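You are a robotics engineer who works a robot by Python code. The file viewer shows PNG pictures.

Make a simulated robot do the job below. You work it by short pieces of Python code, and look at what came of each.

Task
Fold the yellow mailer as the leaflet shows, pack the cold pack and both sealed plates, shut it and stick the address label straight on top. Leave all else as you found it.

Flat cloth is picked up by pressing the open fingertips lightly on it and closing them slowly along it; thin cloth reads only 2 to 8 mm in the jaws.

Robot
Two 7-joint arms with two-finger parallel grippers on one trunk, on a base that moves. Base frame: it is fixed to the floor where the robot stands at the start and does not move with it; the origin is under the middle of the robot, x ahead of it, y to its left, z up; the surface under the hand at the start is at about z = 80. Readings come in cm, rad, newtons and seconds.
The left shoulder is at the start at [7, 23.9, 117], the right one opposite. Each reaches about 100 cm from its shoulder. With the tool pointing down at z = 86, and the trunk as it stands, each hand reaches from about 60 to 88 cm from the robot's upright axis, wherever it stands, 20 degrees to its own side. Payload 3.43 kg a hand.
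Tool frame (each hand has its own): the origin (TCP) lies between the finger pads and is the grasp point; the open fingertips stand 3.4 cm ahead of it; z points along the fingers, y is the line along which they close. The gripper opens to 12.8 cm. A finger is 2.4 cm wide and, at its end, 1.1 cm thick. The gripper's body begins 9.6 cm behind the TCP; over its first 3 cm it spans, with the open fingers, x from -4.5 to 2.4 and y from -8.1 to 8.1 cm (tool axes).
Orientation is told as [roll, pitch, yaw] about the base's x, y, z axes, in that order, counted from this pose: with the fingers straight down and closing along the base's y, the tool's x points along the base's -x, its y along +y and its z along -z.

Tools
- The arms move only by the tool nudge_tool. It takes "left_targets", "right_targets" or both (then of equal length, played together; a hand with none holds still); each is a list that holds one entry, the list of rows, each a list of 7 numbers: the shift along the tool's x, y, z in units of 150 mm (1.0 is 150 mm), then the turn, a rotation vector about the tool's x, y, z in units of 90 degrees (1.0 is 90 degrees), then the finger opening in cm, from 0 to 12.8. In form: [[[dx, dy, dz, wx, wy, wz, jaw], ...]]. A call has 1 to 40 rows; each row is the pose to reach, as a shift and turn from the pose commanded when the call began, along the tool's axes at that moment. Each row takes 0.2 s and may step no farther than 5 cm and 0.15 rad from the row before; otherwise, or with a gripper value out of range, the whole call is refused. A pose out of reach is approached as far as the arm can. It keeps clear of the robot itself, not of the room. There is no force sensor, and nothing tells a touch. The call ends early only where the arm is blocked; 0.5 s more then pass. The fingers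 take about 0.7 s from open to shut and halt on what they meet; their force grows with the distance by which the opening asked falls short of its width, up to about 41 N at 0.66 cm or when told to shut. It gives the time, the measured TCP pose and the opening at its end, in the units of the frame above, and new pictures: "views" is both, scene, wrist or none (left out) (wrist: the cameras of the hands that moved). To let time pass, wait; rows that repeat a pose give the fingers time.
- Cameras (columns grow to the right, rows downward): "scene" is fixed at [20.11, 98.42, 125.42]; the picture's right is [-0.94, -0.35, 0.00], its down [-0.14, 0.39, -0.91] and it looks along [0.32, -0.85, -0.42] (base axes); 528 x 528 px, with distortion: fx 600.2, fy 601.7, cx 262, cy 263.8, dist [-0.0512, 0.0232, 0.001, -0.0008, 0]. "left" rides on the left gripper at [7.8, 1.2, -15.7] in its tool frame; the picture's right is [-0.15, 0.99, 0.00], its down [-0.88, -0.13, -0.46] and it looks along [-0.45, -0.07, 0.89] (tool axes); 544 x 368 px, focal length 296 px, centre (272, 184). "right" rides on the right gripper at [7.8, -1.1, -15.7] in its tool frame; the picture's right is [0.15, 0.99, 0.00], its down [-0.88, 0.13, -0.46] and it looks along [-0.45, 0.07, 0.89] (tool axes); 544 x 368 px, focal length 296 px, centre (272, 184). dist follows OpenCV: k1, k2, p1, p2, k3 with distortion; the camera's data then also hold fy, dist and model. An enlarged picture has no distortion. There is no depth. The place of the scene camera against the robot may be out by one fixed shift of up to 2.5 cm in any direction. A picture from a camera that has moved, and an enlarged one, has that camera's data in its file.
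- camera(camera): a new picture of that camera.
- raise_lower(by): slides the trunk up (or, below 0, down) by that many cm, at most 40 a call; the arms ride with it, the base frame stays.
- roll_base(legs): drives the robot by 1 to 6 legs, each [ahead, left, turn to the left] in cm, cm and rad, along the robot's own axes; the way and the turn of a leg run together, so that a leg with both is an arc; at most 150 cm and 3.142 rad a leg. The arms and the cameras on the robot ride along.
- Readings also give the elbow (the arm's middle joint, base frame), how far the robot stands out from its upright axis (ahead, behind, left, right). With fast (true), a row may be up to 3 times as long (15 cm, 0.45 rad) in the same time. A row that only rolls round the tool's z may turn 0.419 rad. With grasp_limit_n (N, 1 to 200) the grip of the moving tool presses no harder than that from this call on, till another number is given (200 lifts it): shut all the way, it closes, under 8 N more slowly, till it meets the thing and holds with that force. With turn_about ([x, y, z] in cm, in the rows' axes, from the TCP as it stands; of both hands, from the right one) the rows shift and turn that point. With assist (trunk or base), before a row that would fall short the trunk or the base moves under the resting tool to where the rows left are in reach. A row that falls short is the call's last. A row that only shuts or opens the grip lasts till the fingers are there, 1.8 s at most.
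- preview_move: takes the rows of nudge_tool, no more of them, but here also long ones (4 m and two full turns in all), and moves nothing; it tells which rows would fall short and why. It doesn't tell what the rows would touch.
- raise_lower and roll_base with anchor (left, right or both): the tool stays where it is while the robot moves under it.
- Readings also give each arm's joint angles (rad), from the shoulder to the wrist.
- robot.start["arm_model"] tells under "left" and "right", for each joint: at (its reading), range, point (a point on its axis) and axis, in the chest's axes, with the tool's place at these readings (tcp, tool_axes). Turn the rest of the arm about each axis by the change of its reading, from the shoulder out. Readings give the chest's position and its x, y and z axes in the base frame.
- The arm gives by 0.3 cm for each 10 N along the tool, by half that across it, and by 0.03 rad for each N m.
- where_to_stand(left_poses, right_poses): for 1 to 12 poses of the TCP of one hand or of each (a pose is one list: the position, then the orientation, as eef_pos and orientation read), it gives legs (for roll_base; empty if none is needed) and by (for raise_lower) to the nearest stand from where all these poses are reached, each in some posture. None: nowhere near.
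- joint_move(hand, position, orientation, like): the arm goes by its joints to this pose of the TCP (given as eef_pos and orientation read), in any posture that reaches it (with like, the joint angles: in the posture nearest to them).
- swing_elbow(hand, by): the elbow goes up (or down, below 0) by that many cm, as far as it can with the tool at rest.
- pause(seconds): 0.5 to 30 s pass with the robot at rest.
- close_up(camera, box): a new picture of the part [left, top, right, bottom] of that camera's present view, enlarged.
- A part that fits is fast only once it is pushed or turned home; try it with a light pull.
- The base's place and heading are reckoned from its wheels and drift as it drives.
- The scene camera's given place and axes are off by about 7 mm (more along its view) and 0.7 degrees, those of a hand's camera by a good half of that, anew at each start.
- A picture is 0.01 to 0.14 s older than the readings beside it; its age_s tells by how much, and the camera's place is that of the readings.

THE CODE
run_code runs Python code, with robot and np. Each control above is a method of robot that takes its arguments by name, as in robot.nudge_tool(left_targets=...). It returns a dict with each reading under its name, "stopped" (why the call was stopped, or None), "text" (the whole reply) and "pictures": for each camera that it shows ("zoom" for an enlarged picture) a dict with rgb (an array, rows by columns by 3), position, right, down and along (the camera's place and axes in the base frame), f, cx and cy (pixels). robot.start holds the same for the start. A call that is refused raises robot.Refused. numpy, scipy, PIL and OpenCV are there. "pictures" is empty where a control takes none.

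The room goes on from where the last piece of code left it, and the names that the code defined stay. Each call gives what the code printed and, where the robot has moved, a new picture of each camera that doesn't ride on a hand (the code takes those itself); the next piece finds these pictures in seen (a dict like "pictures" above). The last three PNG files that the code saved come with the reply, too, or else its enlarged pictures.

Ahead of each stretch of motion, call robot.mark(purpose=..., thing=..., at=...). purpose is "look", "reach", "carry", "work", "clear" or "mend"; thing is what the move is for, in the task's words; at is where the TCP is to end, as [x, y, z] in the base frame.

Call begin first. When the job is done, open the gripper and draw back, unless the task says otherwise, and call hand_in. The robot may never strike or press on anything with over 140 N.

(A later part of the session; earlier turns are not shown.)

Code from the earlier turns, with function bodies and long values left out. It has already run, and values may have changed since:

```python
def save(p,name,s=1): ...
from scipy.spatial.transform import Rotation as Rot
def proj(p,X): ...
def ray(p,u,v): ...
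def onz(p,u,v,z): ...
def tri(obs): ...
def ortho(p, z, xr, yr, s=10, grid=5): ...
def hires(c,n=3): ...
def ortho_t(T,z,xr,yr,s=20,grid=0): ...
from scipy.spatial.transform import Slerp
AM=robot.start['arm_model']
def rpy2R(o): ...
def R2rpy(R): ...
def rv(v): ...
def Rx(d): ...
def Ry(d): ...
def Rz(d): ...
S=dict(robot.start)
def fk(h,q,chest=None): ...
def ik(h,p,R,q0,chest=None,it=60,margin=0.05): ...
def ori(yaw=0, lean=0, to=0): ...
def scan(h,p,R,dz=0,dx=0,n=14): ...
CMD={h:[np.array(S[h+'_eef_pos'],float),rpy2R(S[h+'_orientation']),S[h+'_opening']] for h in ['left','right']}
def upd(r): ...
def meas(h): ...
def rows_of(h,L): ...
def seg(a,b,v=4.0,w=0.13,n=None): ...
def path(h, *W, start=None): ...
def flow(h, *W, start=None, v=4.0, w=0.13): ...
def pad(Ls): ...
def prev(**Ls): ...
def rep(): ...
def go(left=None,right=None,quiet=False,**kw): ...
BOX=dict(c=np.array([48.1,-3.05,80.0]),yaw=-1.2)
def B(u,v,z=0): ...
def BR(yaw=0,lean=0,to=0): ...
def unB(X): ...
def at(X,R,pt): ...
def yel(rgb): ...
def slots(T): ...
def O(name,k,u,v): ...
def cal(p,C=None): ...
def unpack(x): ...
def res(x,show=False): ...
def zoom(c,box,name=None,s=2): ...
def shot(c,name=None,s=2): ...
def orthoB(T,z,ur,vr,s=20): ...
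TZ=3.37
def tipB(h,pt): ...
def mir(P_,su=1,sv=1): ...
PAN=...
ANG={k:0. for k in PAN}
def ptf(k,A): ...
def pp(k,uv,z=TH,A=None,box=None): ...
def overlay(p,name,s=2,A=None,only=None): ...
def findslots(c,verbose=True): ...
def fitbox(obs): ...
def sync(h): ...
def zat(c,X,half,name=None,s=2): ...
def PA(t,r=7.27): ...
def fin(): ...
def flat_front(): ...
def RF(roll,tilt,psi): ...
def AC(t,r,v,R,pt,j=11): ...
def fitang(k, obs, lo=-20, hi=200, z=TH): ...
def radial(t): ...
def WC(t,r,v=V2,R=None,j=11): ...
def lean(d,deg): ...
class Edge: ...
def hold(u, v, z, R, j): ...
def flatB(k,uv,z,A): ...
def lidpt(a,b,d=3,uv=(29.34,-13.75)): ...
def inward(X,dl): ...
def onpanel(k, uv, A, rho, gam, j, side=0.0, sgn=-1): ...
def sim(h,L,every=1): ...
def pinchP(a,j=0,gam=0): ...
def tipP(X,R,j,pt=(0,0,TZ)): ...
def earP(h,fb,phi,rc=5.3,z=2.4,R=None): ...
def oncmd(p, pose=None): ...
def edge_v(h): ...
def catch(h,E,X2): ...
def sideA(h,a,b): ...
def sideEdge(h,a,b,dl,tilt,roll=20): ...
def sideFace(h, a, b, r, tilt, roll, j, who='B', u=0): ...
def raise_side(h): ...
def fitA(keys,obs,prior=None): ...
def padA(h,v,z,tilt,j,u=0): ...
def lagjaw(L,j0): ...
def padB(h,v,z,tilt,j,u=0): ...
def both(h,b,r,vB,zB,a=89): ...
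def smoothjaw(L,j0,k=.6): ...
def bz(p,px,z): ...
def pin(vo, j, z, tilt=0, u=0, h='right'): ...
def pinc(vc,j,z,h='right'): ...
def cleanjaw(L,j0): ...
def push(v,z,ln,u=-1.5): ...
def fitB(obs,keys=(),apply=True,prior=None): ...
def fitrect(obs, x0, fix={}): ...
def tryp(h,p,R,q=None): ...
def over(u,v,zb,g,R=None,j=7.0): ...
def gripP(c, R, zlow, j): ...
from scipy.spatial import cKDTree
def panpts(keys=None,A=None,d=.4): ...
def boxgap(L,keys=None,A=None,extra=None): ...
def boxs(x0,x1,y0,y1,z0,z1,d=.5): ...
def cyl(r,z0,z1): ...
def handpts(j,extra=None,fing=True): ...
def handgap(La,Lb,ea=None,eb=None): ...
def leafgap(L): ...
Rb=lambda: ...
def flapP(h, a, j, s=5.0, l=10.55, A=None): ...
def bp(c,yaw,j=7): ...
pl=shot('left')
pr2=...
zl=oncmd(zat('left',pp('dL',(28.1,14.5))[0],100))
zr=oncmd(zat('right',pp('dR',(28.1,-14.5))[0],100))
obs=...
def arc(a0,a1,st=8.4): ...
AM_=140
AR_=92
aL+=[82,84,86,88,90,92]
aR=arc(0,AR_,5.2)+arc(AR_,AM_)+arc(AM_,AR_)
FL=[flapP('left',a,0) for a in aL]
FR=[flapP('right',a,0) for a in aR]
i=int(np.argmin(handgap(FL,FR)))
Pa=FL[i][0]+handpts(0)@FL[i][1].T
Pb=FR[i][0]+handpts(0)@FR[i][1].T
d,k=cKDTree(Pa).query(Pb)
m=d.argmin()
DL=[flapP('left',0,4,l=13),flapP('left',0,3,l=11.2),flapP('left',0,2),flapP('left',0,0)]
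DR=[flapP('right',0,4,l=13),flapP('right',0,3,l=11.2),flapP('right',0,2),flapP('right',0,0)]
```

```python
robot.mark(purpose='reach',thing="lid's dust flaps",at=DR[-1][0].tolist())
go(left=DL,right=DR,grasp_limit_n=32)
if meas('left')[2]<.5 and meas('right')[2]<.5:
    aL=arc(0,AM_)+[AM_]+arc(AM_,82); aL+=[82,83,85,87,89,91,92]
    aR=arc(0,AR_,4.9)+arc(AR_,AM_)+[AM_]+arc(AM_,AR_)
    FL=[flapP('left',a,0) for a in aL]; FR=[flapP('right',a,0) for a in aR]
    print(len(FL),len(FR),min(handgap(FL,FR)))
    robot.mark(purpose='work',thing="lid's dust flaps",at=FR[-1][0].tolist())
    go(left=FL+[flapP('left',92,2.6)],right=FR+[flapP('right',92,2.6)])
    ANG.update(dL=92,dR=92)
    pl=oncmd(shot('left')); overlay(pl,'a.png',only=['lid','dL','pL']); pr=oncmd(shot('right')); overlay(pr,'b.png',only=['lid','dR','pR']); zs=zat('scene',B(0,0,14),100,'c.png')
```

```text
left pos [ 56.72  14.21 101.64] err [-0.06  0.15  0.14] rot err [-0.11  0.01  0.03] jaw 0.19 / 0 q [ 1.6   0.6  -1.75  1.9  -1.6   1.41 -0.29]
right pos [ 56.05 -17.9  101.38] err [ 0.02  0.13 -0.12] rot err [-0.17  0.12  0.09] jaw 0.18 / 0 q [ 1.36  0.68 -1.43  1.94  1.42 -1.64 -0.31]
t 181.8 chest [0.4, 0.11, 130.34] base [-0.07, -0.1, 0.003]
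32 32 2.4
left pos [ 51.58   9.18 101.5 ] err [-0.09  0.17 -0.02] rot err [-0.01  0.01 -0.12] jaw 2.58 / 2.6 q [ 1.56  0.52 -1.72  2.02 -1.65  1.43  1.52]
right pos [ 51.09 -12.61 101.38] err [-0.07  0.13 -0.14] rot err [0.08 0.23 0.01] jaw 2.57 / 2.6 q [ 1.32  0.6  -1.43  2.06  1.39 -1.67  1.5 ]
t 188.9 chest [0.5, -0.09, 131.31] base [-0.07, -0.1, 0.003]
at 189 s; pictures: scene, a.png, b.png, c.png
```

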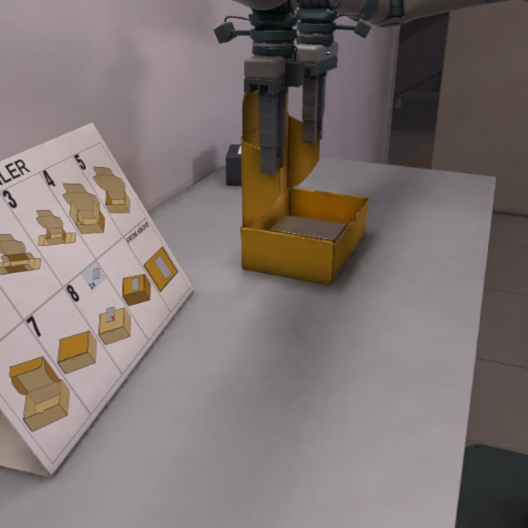

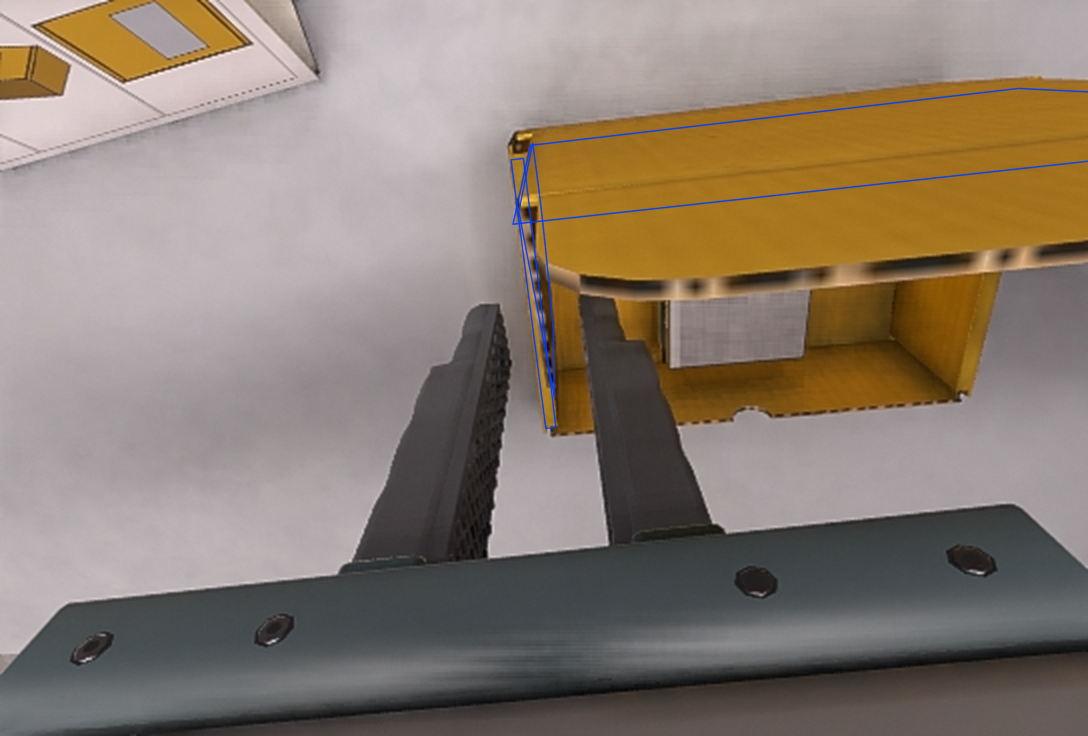

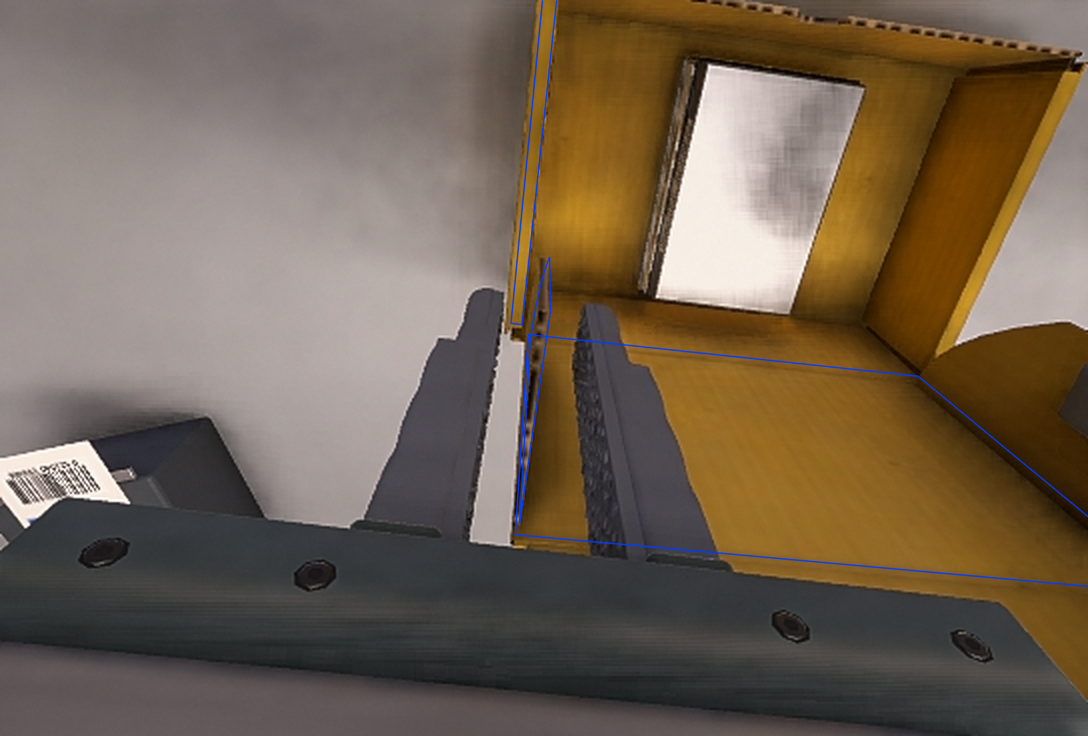

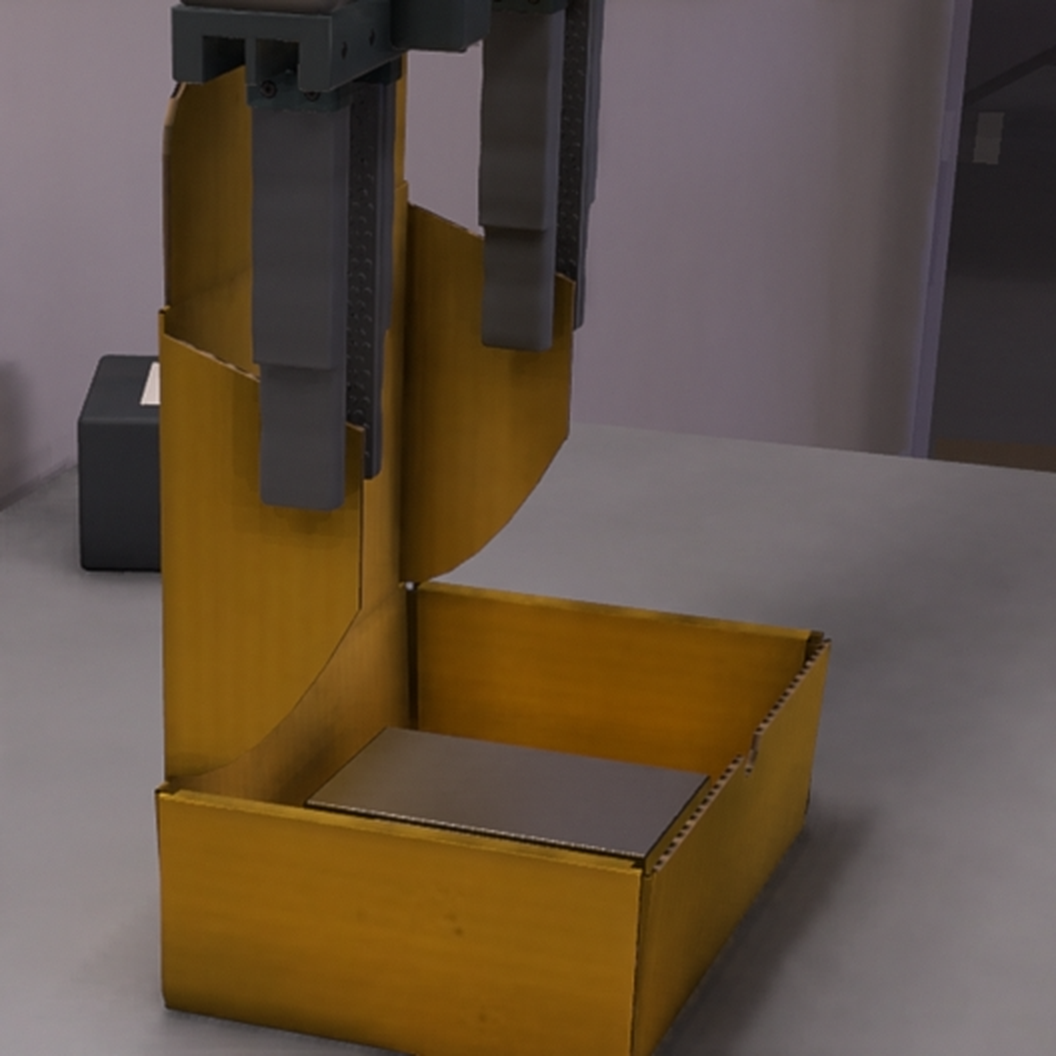

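```python
zl=oncmd(zat('left',pp('dL',(29,14.3))[0],135)); save(zl,'a.png',2)
zr=oncmd(zat('right',pp('dR',(29,-14.0))[0],135)); save(zr,'b.png',2)
for z_,k,s in((zl,'dL',1),(zr,'dR',-1)):
    print([ (proj(z_,pp(k,(a,s*b),.125)[0])*2).round() for a,b in[(30.25,11.05),(28.1,17.62),(22.4,17.62)]])
```

```text
[array([483., 166.]), array([557., 538.]), array([556., 400.])]
[array([520., 564.]), array([581., 136.]), array([581.,  30.])]
at 189 s; pictures: a.png, b.png
```

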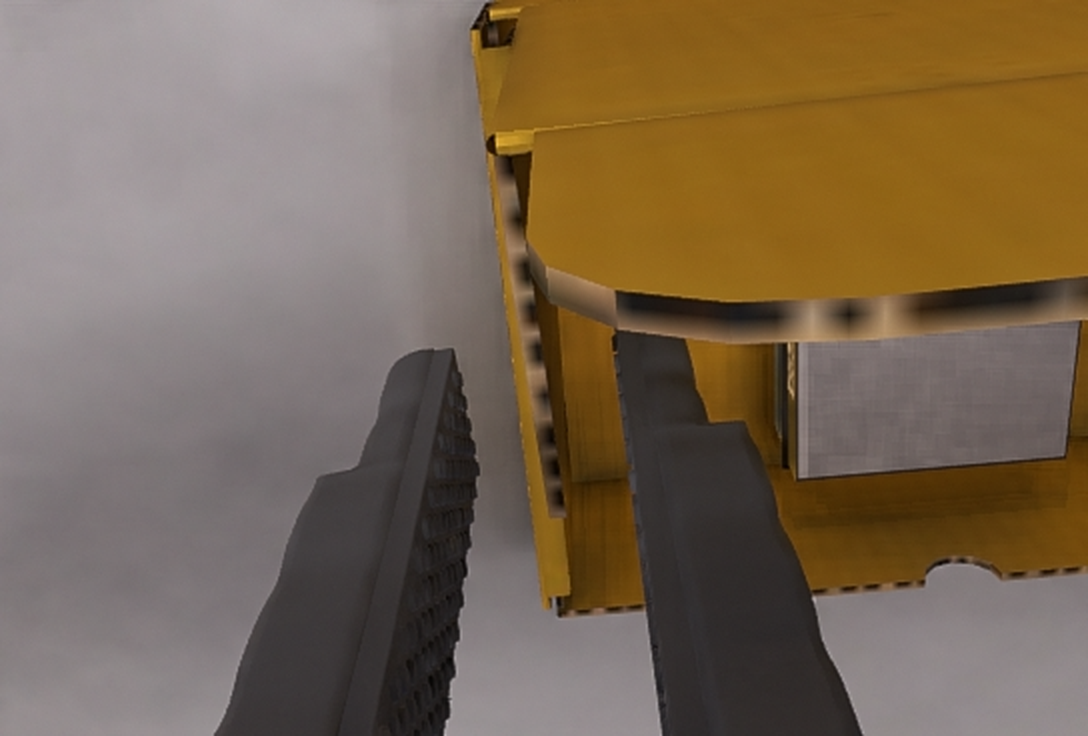

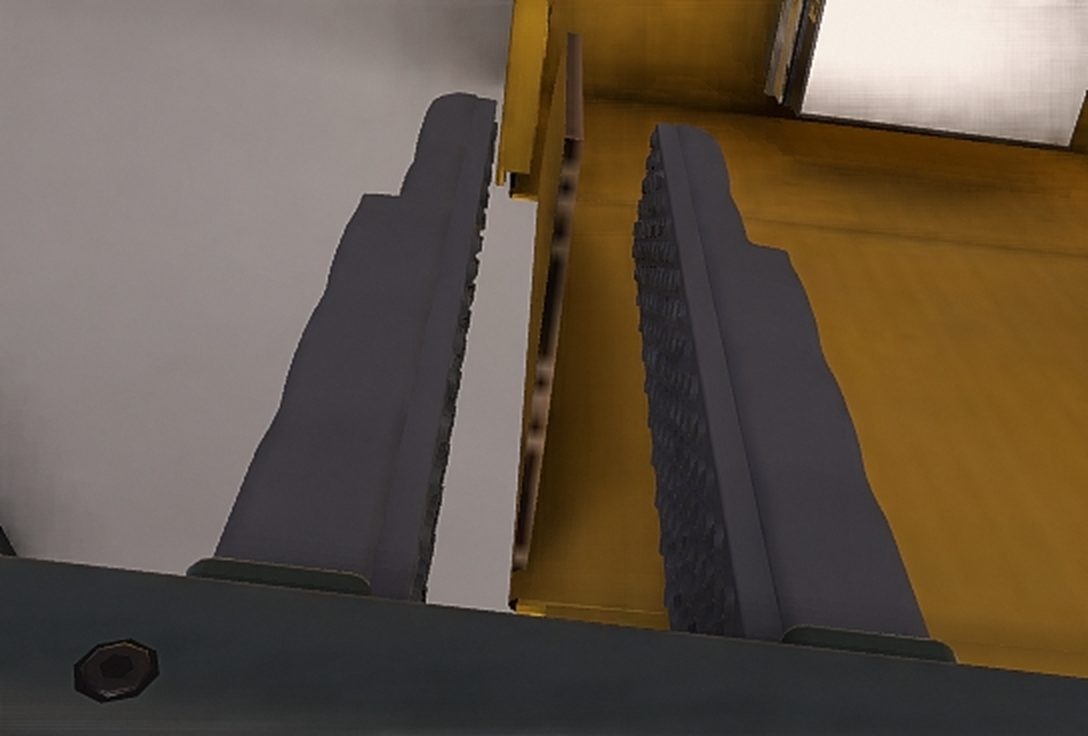

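```python
obs=[(zl,'dL',(30.2,11.2,.125),(501,160)),(zl,'dL',(28.1,17.62,.125),(557,517)),(zl,'sL',(8.03,19.7,0),(471,28)),(zl,'sL',(-8.03,19.7,0),(544,608)),
(zr,'dR',(28.1,-17.62,.125),(574,138)),(zr,'dR',(22.4,-17.62,.125),(574,33)),(zr,'dR',(30.2,-11.2,.125),(520,568)),(zr,'sR',(8.03,-19.7,0),(497,184)),(pl,'sR',(-8.03,-19.7,0),(970,394))]
fitB(obs,('lid','dL','dR'))
for z_,px1,px2 in((zl,(501,160),(557,517)),(zr,(520,568),(574,138))):
    a=bz(z_,px1,7.67+14.8); b=bz(z_,px2,7.67+12.68); print(a,b,np.degrees(np.arctan2(abs(b[1])-abs(a[1]),a[0]-b[0])))
print(bz(zl,(471,28),7.8),bz(zl,(544,608),7.8), bz(zr,(497,184),7.8),bz(pr,(537,0),7.8))
```

```text
[48.32 -1.87 -1.61  3.3  91.57 91.68] res cm [-0.11 -0.03  0.02  0.12  0.04  0.02  0.03 -0.09 -0.02  0.07  0.    0.07 -0.11 -0.13  0.05  0.03 -0.04  0.04]
[ 8.08 10.94 22.47] [ 1.86 10.87 20.35] -0.6447805878231185
[  8.24 -10.92  22.47] [  1.62 -10.85  20.35] -0.6058240328054025
[ 8.05 12.21  7.8 ] [-8.11 12.21  7.8 ] [  7.99 -12.23   7.8 ] [ -7.54 -12.25   7.8 ]
at 189 s; pictures: none, as the robot has not moved
```

```python
print(PAN['eBL'][3]); ANG.update(dL=91,dR=91)
def tuckP(tau,beta,j,r=3.4,v=0):
    # pinch on the tuck from its free edge; beta = lid's angle from the vertical
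    A=dict(ANG); A['lid']=90-A['back']+beta; A['tuck']=tau; Rp,t=ptf('tuck',A)
    X=Rp@[30.95+r,v,.125]+t; z=-Rp[:,0]; x=-Rp[:,1]; R=Rb()@np.c_[x,np.cross(z,x),z]
    return (at(B(*X),R,[0,0,TZ]),R,j)
VT=1.0
hovT=tuckP(0,0,3,r=8.3,v=VT)
LR=flow('right',flapP('right',91,3,l=14.3),(B(3.6,-8.5,31),ori(30,0,0),3),(B(5.8,-3.5,35.2),ori(62,0,0),3),hovT,v=3.7,w=.14)
RHo=BR(0,30,90)
def holdL(d,u=0): # d = height of the tips over their seat on the left wall's outer top edge
    return (at(B(u,12.42-(.3*-d if d<0 else 0),7.7+d),RHo,[0,0,TZ]),RHo,0)
yb=BOX['yaw']
LL=[(at(B(.2,11.2,18.0),ori(yb+178,0,0),[0,0,TZ]),ori(yb+178,0,0),2.6)]
LL+=flow('left',(B(-3,15,21),ori(yb+140,3,90),1.5),(B(-3,18,19.5),ori(yb+80,12,90),0),(B(-1.5,17,16),ori(yb+25,24,90),0),holdL(2.0),start=LL[-1],v=3.7,w=.27)
print(len(LL),len(LR)); print(boxgap(LL)); print(boxgap(LR)); print(handgap(LL,LR),leafgap(LL))
TL=[tuckP(0,0,3,r=5.5,v=VT),tuckP(0,0,0,v=VT)]+[tuckP(t,-10*t/108,0,v=VT) for t in arc(0,108,9)]+[tuckP(t,-10*(t-71)/37,0,v=VT) for t in arc(108,71,9)]
print(handgap([holdL(0)],TL)); sim('right',LR+TL,3); sim('left',LL,4); prev(right=LR+TL)
```

```text
[(8.25, 11.8), (8.25, 18.95), (8.6, 19.3), (13.7, 19.3), (14.85, 16.8), (15.25, 11.8)]
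13 13
[1.1, 2.5, 4.4, 5.2, 5.6, 5.9, 6.2, 6.2, 5.9, 5.6, 5.0, 3.8, 1.8]
[1.6, 2.5, 3.5, 2.9, 2.4, 2.0, 1.4, 1.1, 1.7, 1.8, 1.8, 1.8, 2.1]
[8.9, 10.8, 10.0, 9.2, 9.8, 11.1, 11.4, 12.3, 14.5, 16.4, 15.8, 15.3, 13.6] 14.823833673885417
[13.2, 12.8, 12.6, 12.4, 12.3, 12.1, 12.0, 11.7, 11.3, 10.4, 9.5, 8.9, 8.7, 8.6, 8.9, 9.2, 9.6, 10.2, 10.9]
0 err 0.000 q [ 1.37  0.61 -1.39  2.07  1.46 -1.7   1.48] elbow [ 43.52 -45.61 124.71] wrist [  3.22 -10.96  48.78]
3 err 0.001 q [ 1.45  0.57 -1.37  2.05  1.54 -1.74  1.12] elbow [ 44.73 -44.2  127.53] wrist [ 3.45 -9.56 53.17]
6 err 0.000 q [ 1.51  0.49 -1.34  1.98  1.6  -1.77  0.74] elbow [ 46.3  -41.34 129.77] wrist [ 4.2  -6.8  56.74]
9 err 0.001 q [ 1.54  0.39 -1.33  1.87  1.61 -1.8   0.33] elbow [ 47.91 -37.27 131.08] wrist [ 6.09 -2.92 58.8 ]
12 err 0.000 q [ 1.55  0.3  -1.34  1.73  1.58 -1.79 -0.11] elbow [ 49.03 -33.23 131.04] wrist [ 8.3   1.   58.45]
15 err 0.000 q [ 1.49  0.32 -1.42  1.88  1.39 -1.71 -0.01] elbow [ 48.68 -34.26 128.5 ] wrist [ 4.21  1.   53.24]
18 err 0.000 q [ 1.5   0.31 -1.58  2.2   0.95 -1.77  0.29] elbow [ 48.83 -33.61 128.35] wrist [-7.19  1.   48.72]
21 err 0.000 q [ 1.57  0.16 -1.98  2.35  0.5  -1.94  0.65] elbow [ 49.88 -27.67 129.84] wrist [-15.64   1.    39.57]
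24 err 0.083 q [ 1.79 -0.34 -2.55  2.24  0.59 -1.99  1.38] elbow [ 46.56  -7.76 137.17] wrist [-19.5    1.    27.42]
27 err 0.256 q [ 1.77 -0.38 -2.55  2.16  0.61 -1.99  1.38] elbow [ 45.99  -6.13 136.21] wrist [-19.88   1.    21.65]
30 err 0.014 q [ 1.81 -0.36 -2.55  2.31  0.63 -1.99  1.43] elbow [ 46.11  -7.06 138.12] wrist [-20.68   1.    30.32]
31 err 0.000 q [ 1.86 -0.32 -2.49  2.35  0.65 -1.91  1.39] elbow [ 46.29  -8.51 140.2 ] wrist [-20.42   1.    33.07]
0 err 0.000 q [ 1.55  0.52 -1.73  2.09 -1.67  1.43  1.52] elbow [ 45.84  42.64 129.93] wrist [ 0.2  11.2  44.97]
4 err 0.000 q [ 1.55  0.73 -1.78  2.26 -1.74  1.3   0.44] elbow [ 41.12  50.31 129.94] wrist [-3.56 19.05 44.07]
8 err 0.000 q [ 1.52  0.86 -1.83  2.25 -1.77  1.07 -0.74] elbow [ 37.22  54.63 128.73] wrist [-3.44 24.55 41.12]
12 err 0.000 q [ 1.39  0.83 -1.88  2.06 -1.68  0.75 -1.99] elbow [ 37.61  53.63 124.69] wrist [-0.   25.91 33.06]
preview 32 right hand would fall short: row 25, 26, 27, 28, 29, 30 (row 25: joint 3, 6 at its end (1 is at the shoulder); short by 0.4 cm and 0.07 rad; another posture of the arm reaches the last pose; with assist the robot looks for a place from which the rows are in reach)
at 189 s; pictures: scene
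```

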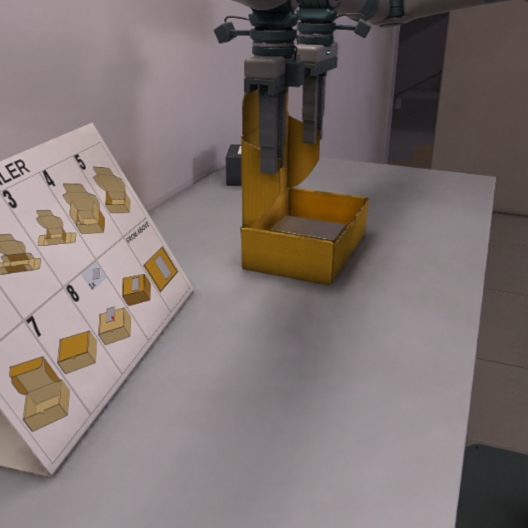

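```python
def lidA(tau,beta):
    A=dict(ANG); A['lid']=90-A['back']+beta; A['tuck']=tau; return A
def tuckP(tau,beta,j,r=3.4,v=0,gam=0):
    Rp,t=ptf('tuck',lidA(tau,beta)); X=Rp@[30.95+r,v,.125]+t; z=-Rp[:,0]; x=-Rp[:,1]; g=np.radians(gam)
    z,x=z*np.cos(g)-x*np.sin(g),x*np.cos(g)+z*np.sin(g); R=Rb()@np.c_[x,np.cross(z,x),z]
    return (at(B(*X),R,[0,0,TZ]),R,j)
def margins(h,L,q=None):
    q=np.array(S[h+'_joint angles']) if q is None else q; rg=np.array(AM[h]['range']); m=np.full(7,9.); em=0
    for p,R,j in L:
        q,e,el=ik(h,p,R,q,margin=0.02); m=np.minimum(m,np.minimum(q-rg[:,0],rg[:,1]-q)); em=max(em,e)
    return m.round(2),round(em,3),q
for gam in (20,30,40,50):
  for v in (0,4):
    L=flow('right',tuckP(0,0,3,8.3,v,gam))+[tuckP(t,-8*t/108,0,3.4,v,gam) for t in arc(0,108,9)]
    m,e,q=margins('right',L); print(gam,v,m,e,q.round(2),min(handgap([holdL(0)],L[-13:])),min(boxgap(L[-12:-8],['dR','front','sR'])))
```

```text
20 0 [1.51 0.9  0.54 0.03 1.24 0.36 1.63] 0.0 [ 0.98  0.5  -2.03  2.16 -1.03 -1.61  0.17] 12.6 10.3
20 4 [1.5  0.73 0.4  0.09 1.27 0.23 1.63] 0.0 [ 1.09  0.33 -2.16  2.11 -0.92 -1.77  0.23] 8.8 14.0
30 0 [1.58 1.01 0.96 0.04 1.22 0.37 1.63] 0.0 [ 0.67  0.68 -1.6   2.17 -1.14 -1.06  0.09] 12.6 9.9
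30 4 [1.57 0.92 0.8  0.08 1.25 0.37 1.63] 0.0 [ 0.81  0.56 -1.77  2.13 -1.08 -1.22  0.1 ] 8.9 13.3
40 0 [1.47 1.02 1.15 0.09 1.17 0.38 1.62] 0.0 [ 0.31  0.69 -1.06  2.15 -1.1  -0.48 -0.03] 12.7 9.2
40 4 [1.62 1.   1.15 0.12 1.22 0.37 1.62] 0.0 [ 0.48  0.64 -1.28  2.13 -1.09 -0.65 -0.02] 8.9 11.0
50 0 [1.34 1.02 1.15 0.18 1.09 0.39 1.62] 0.0 [ 0.19  0.65 -0.78  2.1  -0.5  -0.08 -0.62] 12.8 8.2
50 4 [1.41 1.   1.15 0.19 1.16 0.38 1.61] 0.001 [ 0.26  0.6  -0.89  2.09 -0.64 -0.17 -0.5 ] 9.0 8.7
at 189 s; pictures: none, as the robot has not moved
```

```python
def handR(phi,gam):
    # closing line front-to-back; top leans phi to the front and gam to the right
    f=np.radians(phi); g=np.radians(gam); z=np.array([np.sin(f),0,-np.cos(f)]); x=np.array([0,-1.,0])
    z,x=z*np.cos(g)-x*np.sin(g),x*np.cos(g)+z*np.sin(g); return Rb()@np.c_[x,np.cross(z,x),z]
def tipC(j,sg): return np.array([[x,sg*(j/2+y),TZ-z] for x in(-1.1,1.1) for y,z in [(0,0),(.75,0),(1.1,.45)]])
def onface(k,uf,A,R,j,sg,v,gap=0):
    # finger sg's (+1 front, -1 back) lowest pad corner over flat coordinate uf of panel k, just touching its outer face
    Rp,t=ptf(k,A); m=Rp[:,2]; ref=np.array([1.1,sg*j/2,TZ]); off=((tipC(j,sg)-ref)@R.T@Rb()@m).max()
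    return (at(B(*(Rp@[uf,v,0]+t-(off+gap)*m)),R,ref),R,j)
def clrK(P_,A,k='lid',sg=-1):
    p,R,j=P_; Rp,t=ptf(k,A); X=(unB(p+tipC(j,sg)@R.T)-t)@Rp; i=X[:,2].argmax(); return round(-X[i,2],2),round(30.95-X[i,0],2)
RF=4.3; JS=4.9
def Fp(tau,beta,phi,gam,v,j=JS,gap=0,back=None):
    A=lidA(tau,beta)
    if back: A['back']=back; A['lid']=90-back+beta
    return onface('tuck',30.95+RF,A,handR(phi,gam),j,1,v,gap),A
print(handR(0,0).round(2))
for tau,beta,phi in [(69,0,0),(80,10,0),(90,20,3),(97,30,8),(101,38,14),(101,46,20),(101,46,18),(101,46,16),(101,60,32),(101,70,42)]:
    P_,A=Fp(tau,beta,phi,20,3); print(tau,beta,phi,clrK(P_,A),unB(P_[0]).round(1),'tip',flatB('tuck',(37.8,0),0,A).round(2))
for gam in (0,15,30):
    L=flow('right',tuckP(0,0,3,8.3,3,33))+[tuckP(t,-8*t/105,0,3.4,3,33) for t in arc(0,105,9)]+[tuckP(t,-8*(t-69)/36,0,3.4,3,33) for t in arc(105,69,9)]
    m,e,q=margins('right',L)
    L2=flow('right',Fp(69,0,0,gam,3)[0],start=L[-1])+[Fp(*x,gam,3)[0] for x in [(80,10,0),(90,20,3),(97,30,8),(101,38,12),(101,46,18),(101,53,25),(101,60,32),(101,66,38),(101,70,42)]]
    m2,e2,q2=margins('right',L2,q); print(gam,m,e,m2,e2,q2.round(2),min(handgap([holdL(0)],L2)))
```

```text
[[-0.03 -1.    0.  ]
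 [-1.    0.03  0.  ]
 [ 0.    0.   -1.  ]]
69 0 0 (np.float64(0.9), np.float64(-1.91)) [ 6.9  2.9 28.6] tip [ 1.95  0.   25.75]
80 10 0 (np.float64(0.49), np.float64(-0.02)) [ 3.8  2.9 26.6] tip [-1.25  0.   23.07]
90 20 3 (np.float64(0.26), np.float64(1.31)) [ 1.2  2.9 24.6] tip [-3.49  0.   20.02]
97 30 8 (np.float64(0.14), np.float64(2.24)) [-1.   2.9 22.5] tip [-5.01  0.   17.08]
101 38 14 (np.float64(0.11), np.float64(2.69)) [-2.7  2.9 20.8] tip [-5.85  0.   14.8 ]
101 46 20 (np.float64(0.03), np.float64(2.85)) [-4.2  2.9 19.1] tip [-6.71  0.   12.76]
101 46 18 (np.float64(-0.04), np.float64(3.0)) [-4.1  2.9 19. ] tip [-6.71  0.   12.76]
101 46 16 (np.float64(-0.13), np.float64(3.15)) [-3.9  2.9 19. ] tip [-6.71  0.   12.76]
101 60 32 (np.float64(-0.04), np.float64(3.0)) [-6.5  2.9 15.7] tip [-7.5   0.    8.98]
101 70 42 (np.float64(-0.04), np.float64(3.0)) [-7.6  2.9 13. ] tip [-7.49  0.    6.22]
0 [1.59 0.97 0.97 0.06 1.24 0.37 1.63] 0.0 [1.68 0.42 0.52 0.05 1.53 0.02 2.24] 0.001 [ 1.25  0.02 -2.05  2.29  0.5  -1.98  0.76] 7.5
15 [1.59 0.97 0.97 0.06 1.24 0.37 1.63] 0.0 [1.67 0.71 0.73 0.05 1.44 0.19 2.68] 0.0 [ 0.97  0.31 -1.84  2.42  0.08 -1.82  0.32] 7.7
30 [1.59 0.97 0.97 0.06 1.24 0.37 1.63] 0.0 [1.68 0.93 0.88 0.05 1.36 0.61 2.8 ] 0.0 [ 0.8   0.55 -1.68  2.45 -0.05 -1.39  0.12] 8.1
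at 189 s; pictures: none, as the robot has not moved
```

```python
VT=4; GT=33
hovT=tuckP(0,0,3.5,9.0,VT-3,GT)
Rmid=lambda f: Slerp([0,1],Rot.from_matrix([CMD['right'][1],hovT[1]]))(f).as_matrix()
tp=lambda X,R,j:(at(B(*X),R,[0,0,TZ]),R,j)
LR=flow('right',tp((3.2,-10.9,22.2),Rmid(.04),3),tp((2.6,-8.5,28.2),Rmid(.33),3.5),tp((4.0,-4,32.6),Rmid(.66),3.5),hovT,v=3.7,w=.14)
LL=[tp((.2,11.0,18.2),BR(179,0,0),2.6)]
for i,(X,j) in enumerate([((-2,12.6,18),2),((-3,14.5,17.6),1.2),((-3.2,16,17),0),((-3.2,17,16.3),0),((-3,17.3,15.6),0),((-2.7,17.2,15),0),((-2.3,16.8,14.3),0),((-1.9,16.2,13.6),0)]):
    LL.append(tp(X,BR(179-179*(i+1)/8,0,0),j))
LL+=flow('left',holdL(1.6),start=LL[-1],w=.135)
print(len(LL),len(LR)); print(boxgap(LL)); print(boxgap(LR)); print(handgap(LL,LR),leafgap(LL)); prev(left=LL,right=LR)
```

```text
13 13
[1.3, 3.0, 4.6, 5.4, 5.7, 5.7, 5.6, 4.8, 3.9, 3.5, 2.8, 2.3, 1.5]
[1.5, 2.9, 3.8, 3.5, 3.2, 2.8, 2.6, 2.9, 2.8, 2.2, 1.9, 1.8, 2.3]
[8.9, 10.3, 8.8, 9.3, 10.4, 11.8, 14.3, 12.8, 11.2, 11.9, 12.7, 13.6, 14.5] 14.625154744450349
preview 13 left hand would fall short: row 9, 10, 11, 12, 13 (row 9: joint 6, 7 at its end (1 is at the shoulder); short by 0.2 cm and 1.431 rad; another posture of the arm reaches the last pose; with assist the robot looks for a place from which the rows are in reach)
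at 189 s; pictures: scene
```

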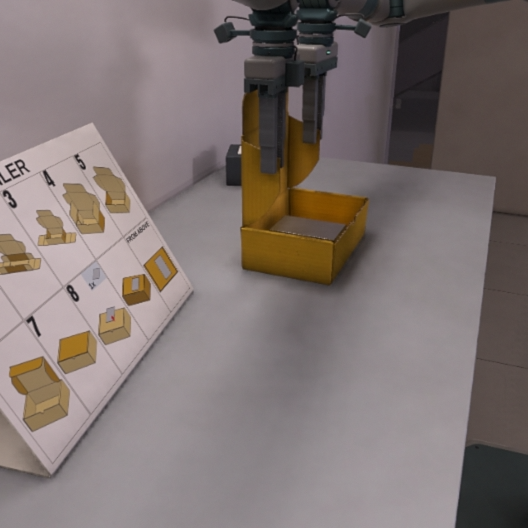

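```python
print(margins('left',LL)); 
if prev(left=LL[:8],right=LR[:8]):
    robot.mark(purpose='reach',thing="lid's tuck flap",at=tuckP(0,0,0,3.4,VT,GT)[0].tolist())
    go(left=LL,right=LR)
    pl=oncmd(shot('left')); overlay(pl,'a.png',only=['lid','dL','pL','front']); pr=oncmd(shot('right')); overlay(pr,'b.png',only=['lid','tuck']); zs=zat('scene',B(0,0,14),110,'c.png')
```

```text
(array([1.36, 0.92, 0.61, 0.28, 1.08, 0.57, 1.01]), np.float64(0.0), array([ 1.38,  0.83, -1.87,  2.05, -1.69,  0.76, -1.99]))
preview 8 every row is in reach
Traceback (most recent call last):
  File "code135", line 4, in <module>
    go(left=LL,right=LR)
    ~~^^^^^^^^^^^^^^^^^^
  File "code11", line 53, in go
    r=robot.nudge_tool(**{h+'_targets':[rows_of(h,L[i:i+m])] for h,L in Ls.items()},**kw); upd(r); LOG.append(r['text'])
Refused: row 2 steps farther than a row can; nothing moved
at 189 s; pictures: scene
```

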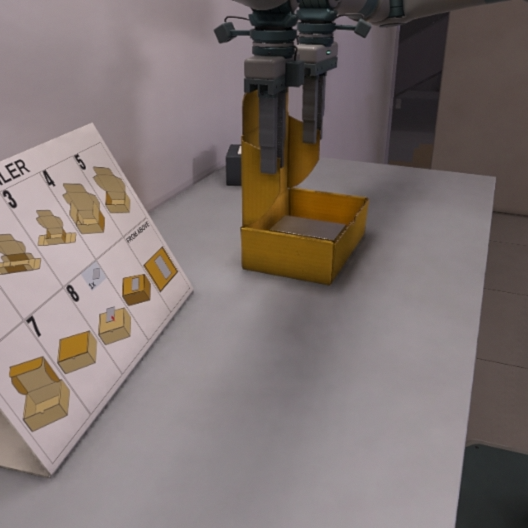

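```python
go(left=LL,right=LR,fast=True)
pl=oncmd(shot('left')); overlay(pl,'a.png',only=['lid','dL','pL','front']); pr=oncmd(shot('right')); overlay(pr,'b.png',only=['lid','tuck']); zs=zat('scene',B(0,0,14),110,'c.png')
```

```text
left pos [48.65 12.34 92.23] err [-0.06  0.11  0.08] rot err [-0.31 -0.16 -0.22] jaw 0.0 / 0.0 q [ 1.36  0.84 -1.86  2.06 -1.7   0.76 -2.  ]
right pos [ 56.61  -2.9  114.84] err [ 0.02  0.04 -0.1 ] rot err [-0.05  0.    0.19] jaw 3.48 / 3.5 q [ 1.32  0.59 -1.14  1.93  1.62 -1.35 -0.26]
t 193.6 chest [0.63, 0.17, 131.68] base [-0.07, -0.1, 0.003]
at 194 s; pictures: scene, a.png, b.png, c.png
```

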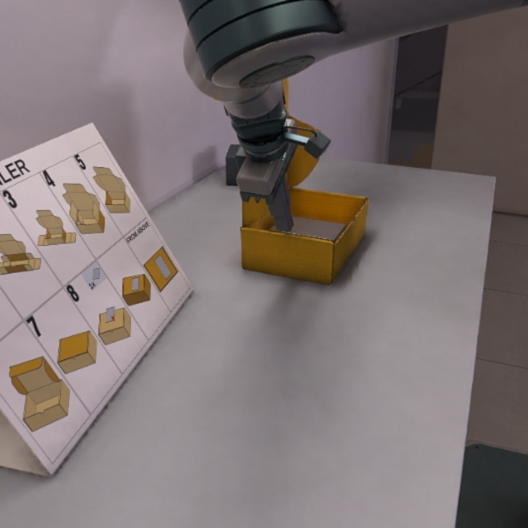

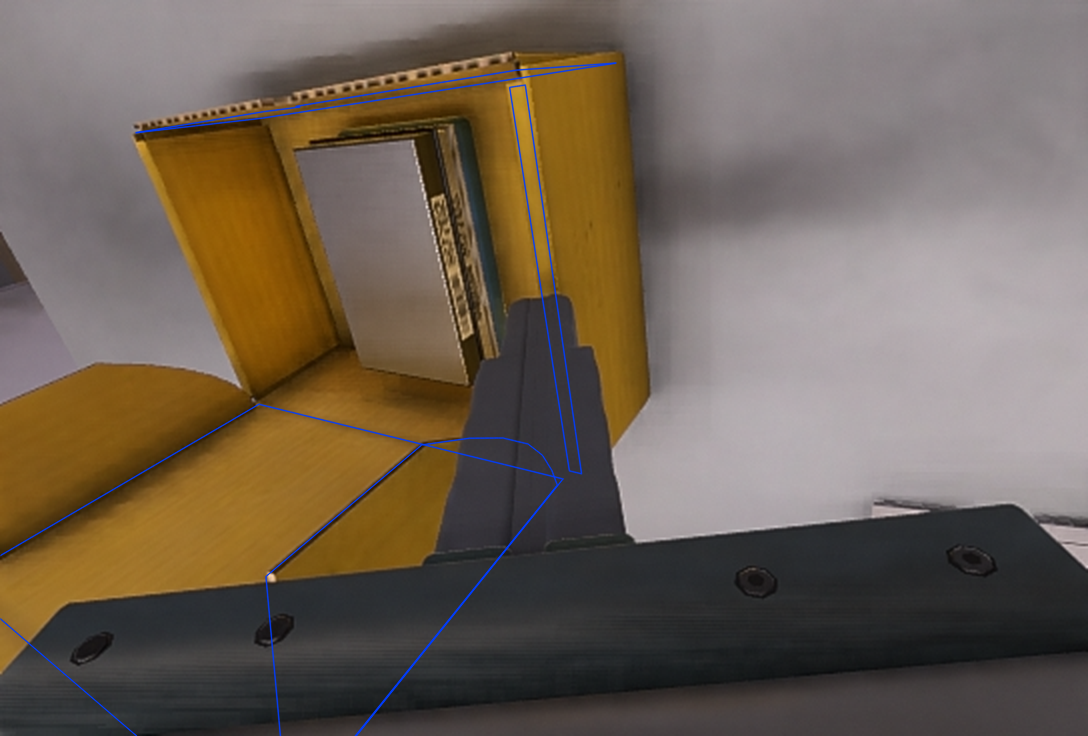

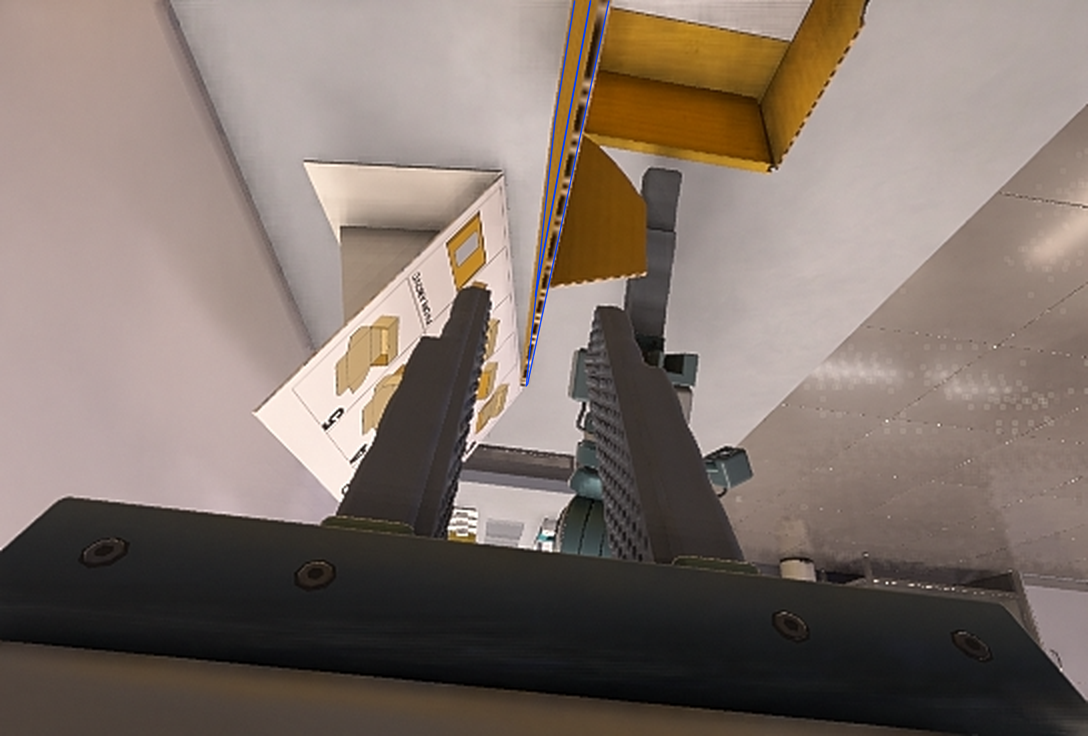

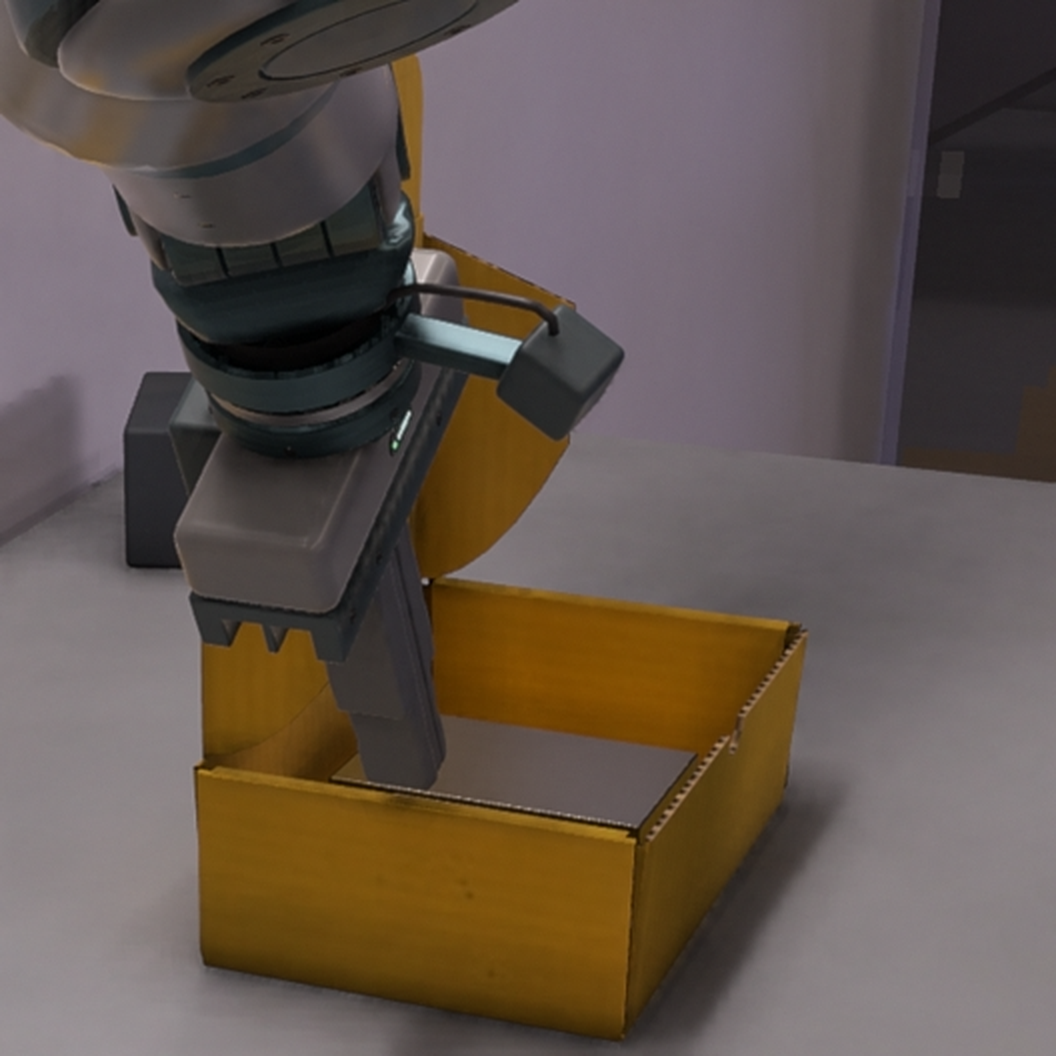

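```python
z=oncmd(zat('left',B(-4,12,7.8),70,'a.png'))
print(bz(pl,(527,76),7.85),bz(pl,(557,290),7.85),bz(pl,(514,52),7.67),bz(pl,(133,125),7.67))
```

```text
[-7.88 12.28  7.85] [-0.87 12.26  7.85] [-8.59 11.82  7.67] [ -8.46 -11.77   7.67]
at 194 s; pictures: a.png
```

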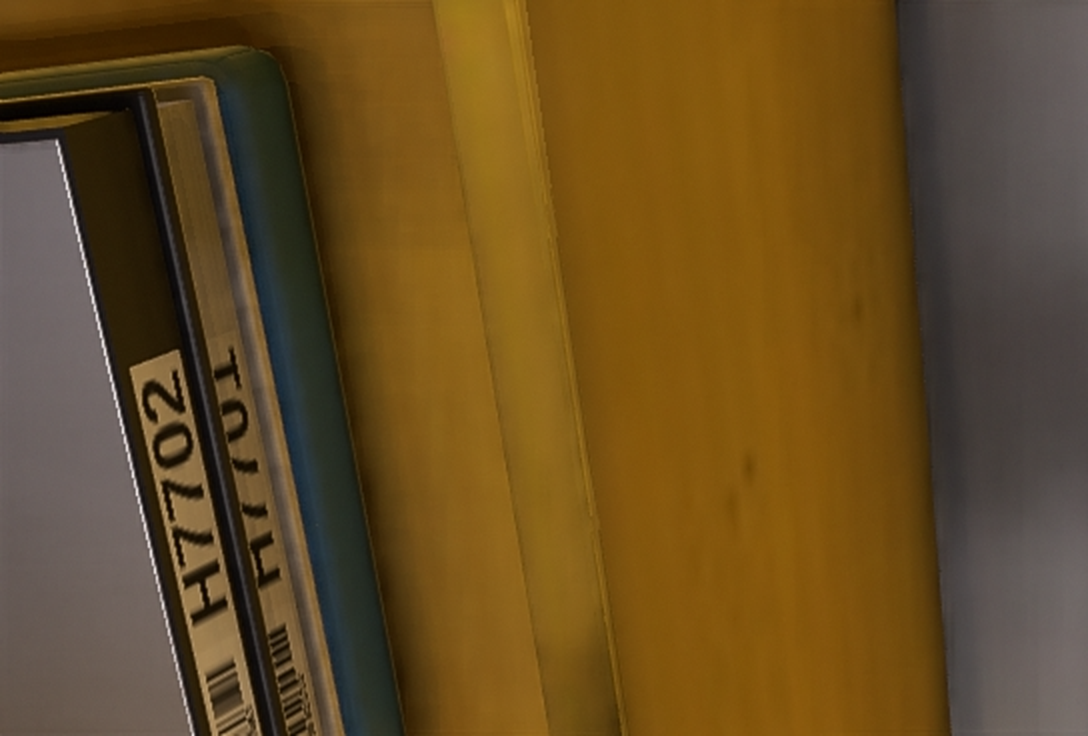

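```python
LL=[holdL(.5),holdL(-.1),holdL(-.55),holdL(-.85)]
LR=[tuckP(0,0,3.5,6.2,VT-1.5,GT),tuckP(0,0,2.6,4.2,VT-.4,GT),tuckP(0,0,1.8,3.4,VT,GT),tuckP(0,0,0,3.4,VT,GT)]
FT=[tuckP(t,-8*t/105,0,3.4,VT,GT) for t in arc(0,105,8.9)]; FT+=[FT[-1]]+[tuckP(t,-8*(t-69)/36,0,3.4,VT,GT) for t in arc(105,69,9.1)]
if prev(left=LL,right=LR+FT):
    go(left=LL,right=LR)
    if meas('right')[2]<.5 and abs(unB(meas('left')[0])[2]-unB(holdL(0)[0])[2])<.35:
        robot.mark(purpose='work',thing="lid's tuck flap",at=FT[-1][0].tolist())
        go(right=FT+[tuckP(69,0,3,3.4,VT,GT)])
        ANG.update(lidA(69,0))
    pl=oncmd(shot('left')); overlay(pl,'a.png',only=['lid','dL','pL','front']); pr=oncmd(shot('right')); overlay(pr,'b.png',only=['lid','tuck']); zs=zat('scene',B(0,0,14),110,'c.png')
```

```text
preview 21 every row is in reach
left pos [48.81 12.25 90.4 ] err [0.11 0.27 0.7 ] rot err [-0.77 -0.09 -0.34] jaw 0.0 / 0 q [ 1.35  0.83 -1.89  2.03 -1.7   0.72 -2.02]
right pos [ 56.65   0.2  109.04] err [-0.02  0.14 -0.3 ] rot err [-0.04  0.34  0.01] jaw 0.23 / 0 q [ 1.27  0.54 -1.21  1.9   1.53 -1.28 -0.25]
t 195.1 chest [0.3, 0.19, 131.03] base [-0.07, -0.09, 0.003]
left pos [48.9  12.12 90.44] err [0.2  0.14 0.74] rot err [-0.89 -0.2  -0.22] jaw 0.0 / 0 q [ 1.35  0.83 -1.89  2.03 -1.7   0.71 -2.02]
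right pos [ 50.75   0.49 105.11] err [-0.11  0.26 -0.23] rot err [-0.32  0.16 -0.04] jaw 3.02 / 3 q [ 0.84  0.59 -1.49  2.44 -0.24 -1.27 -0.15]
t 199.4 chest [0.33, 0.03, 131.25] base [-0.07, -0.1, 0.003]
at 199 s; pictures: scene, a.png, b.png, c.png
```

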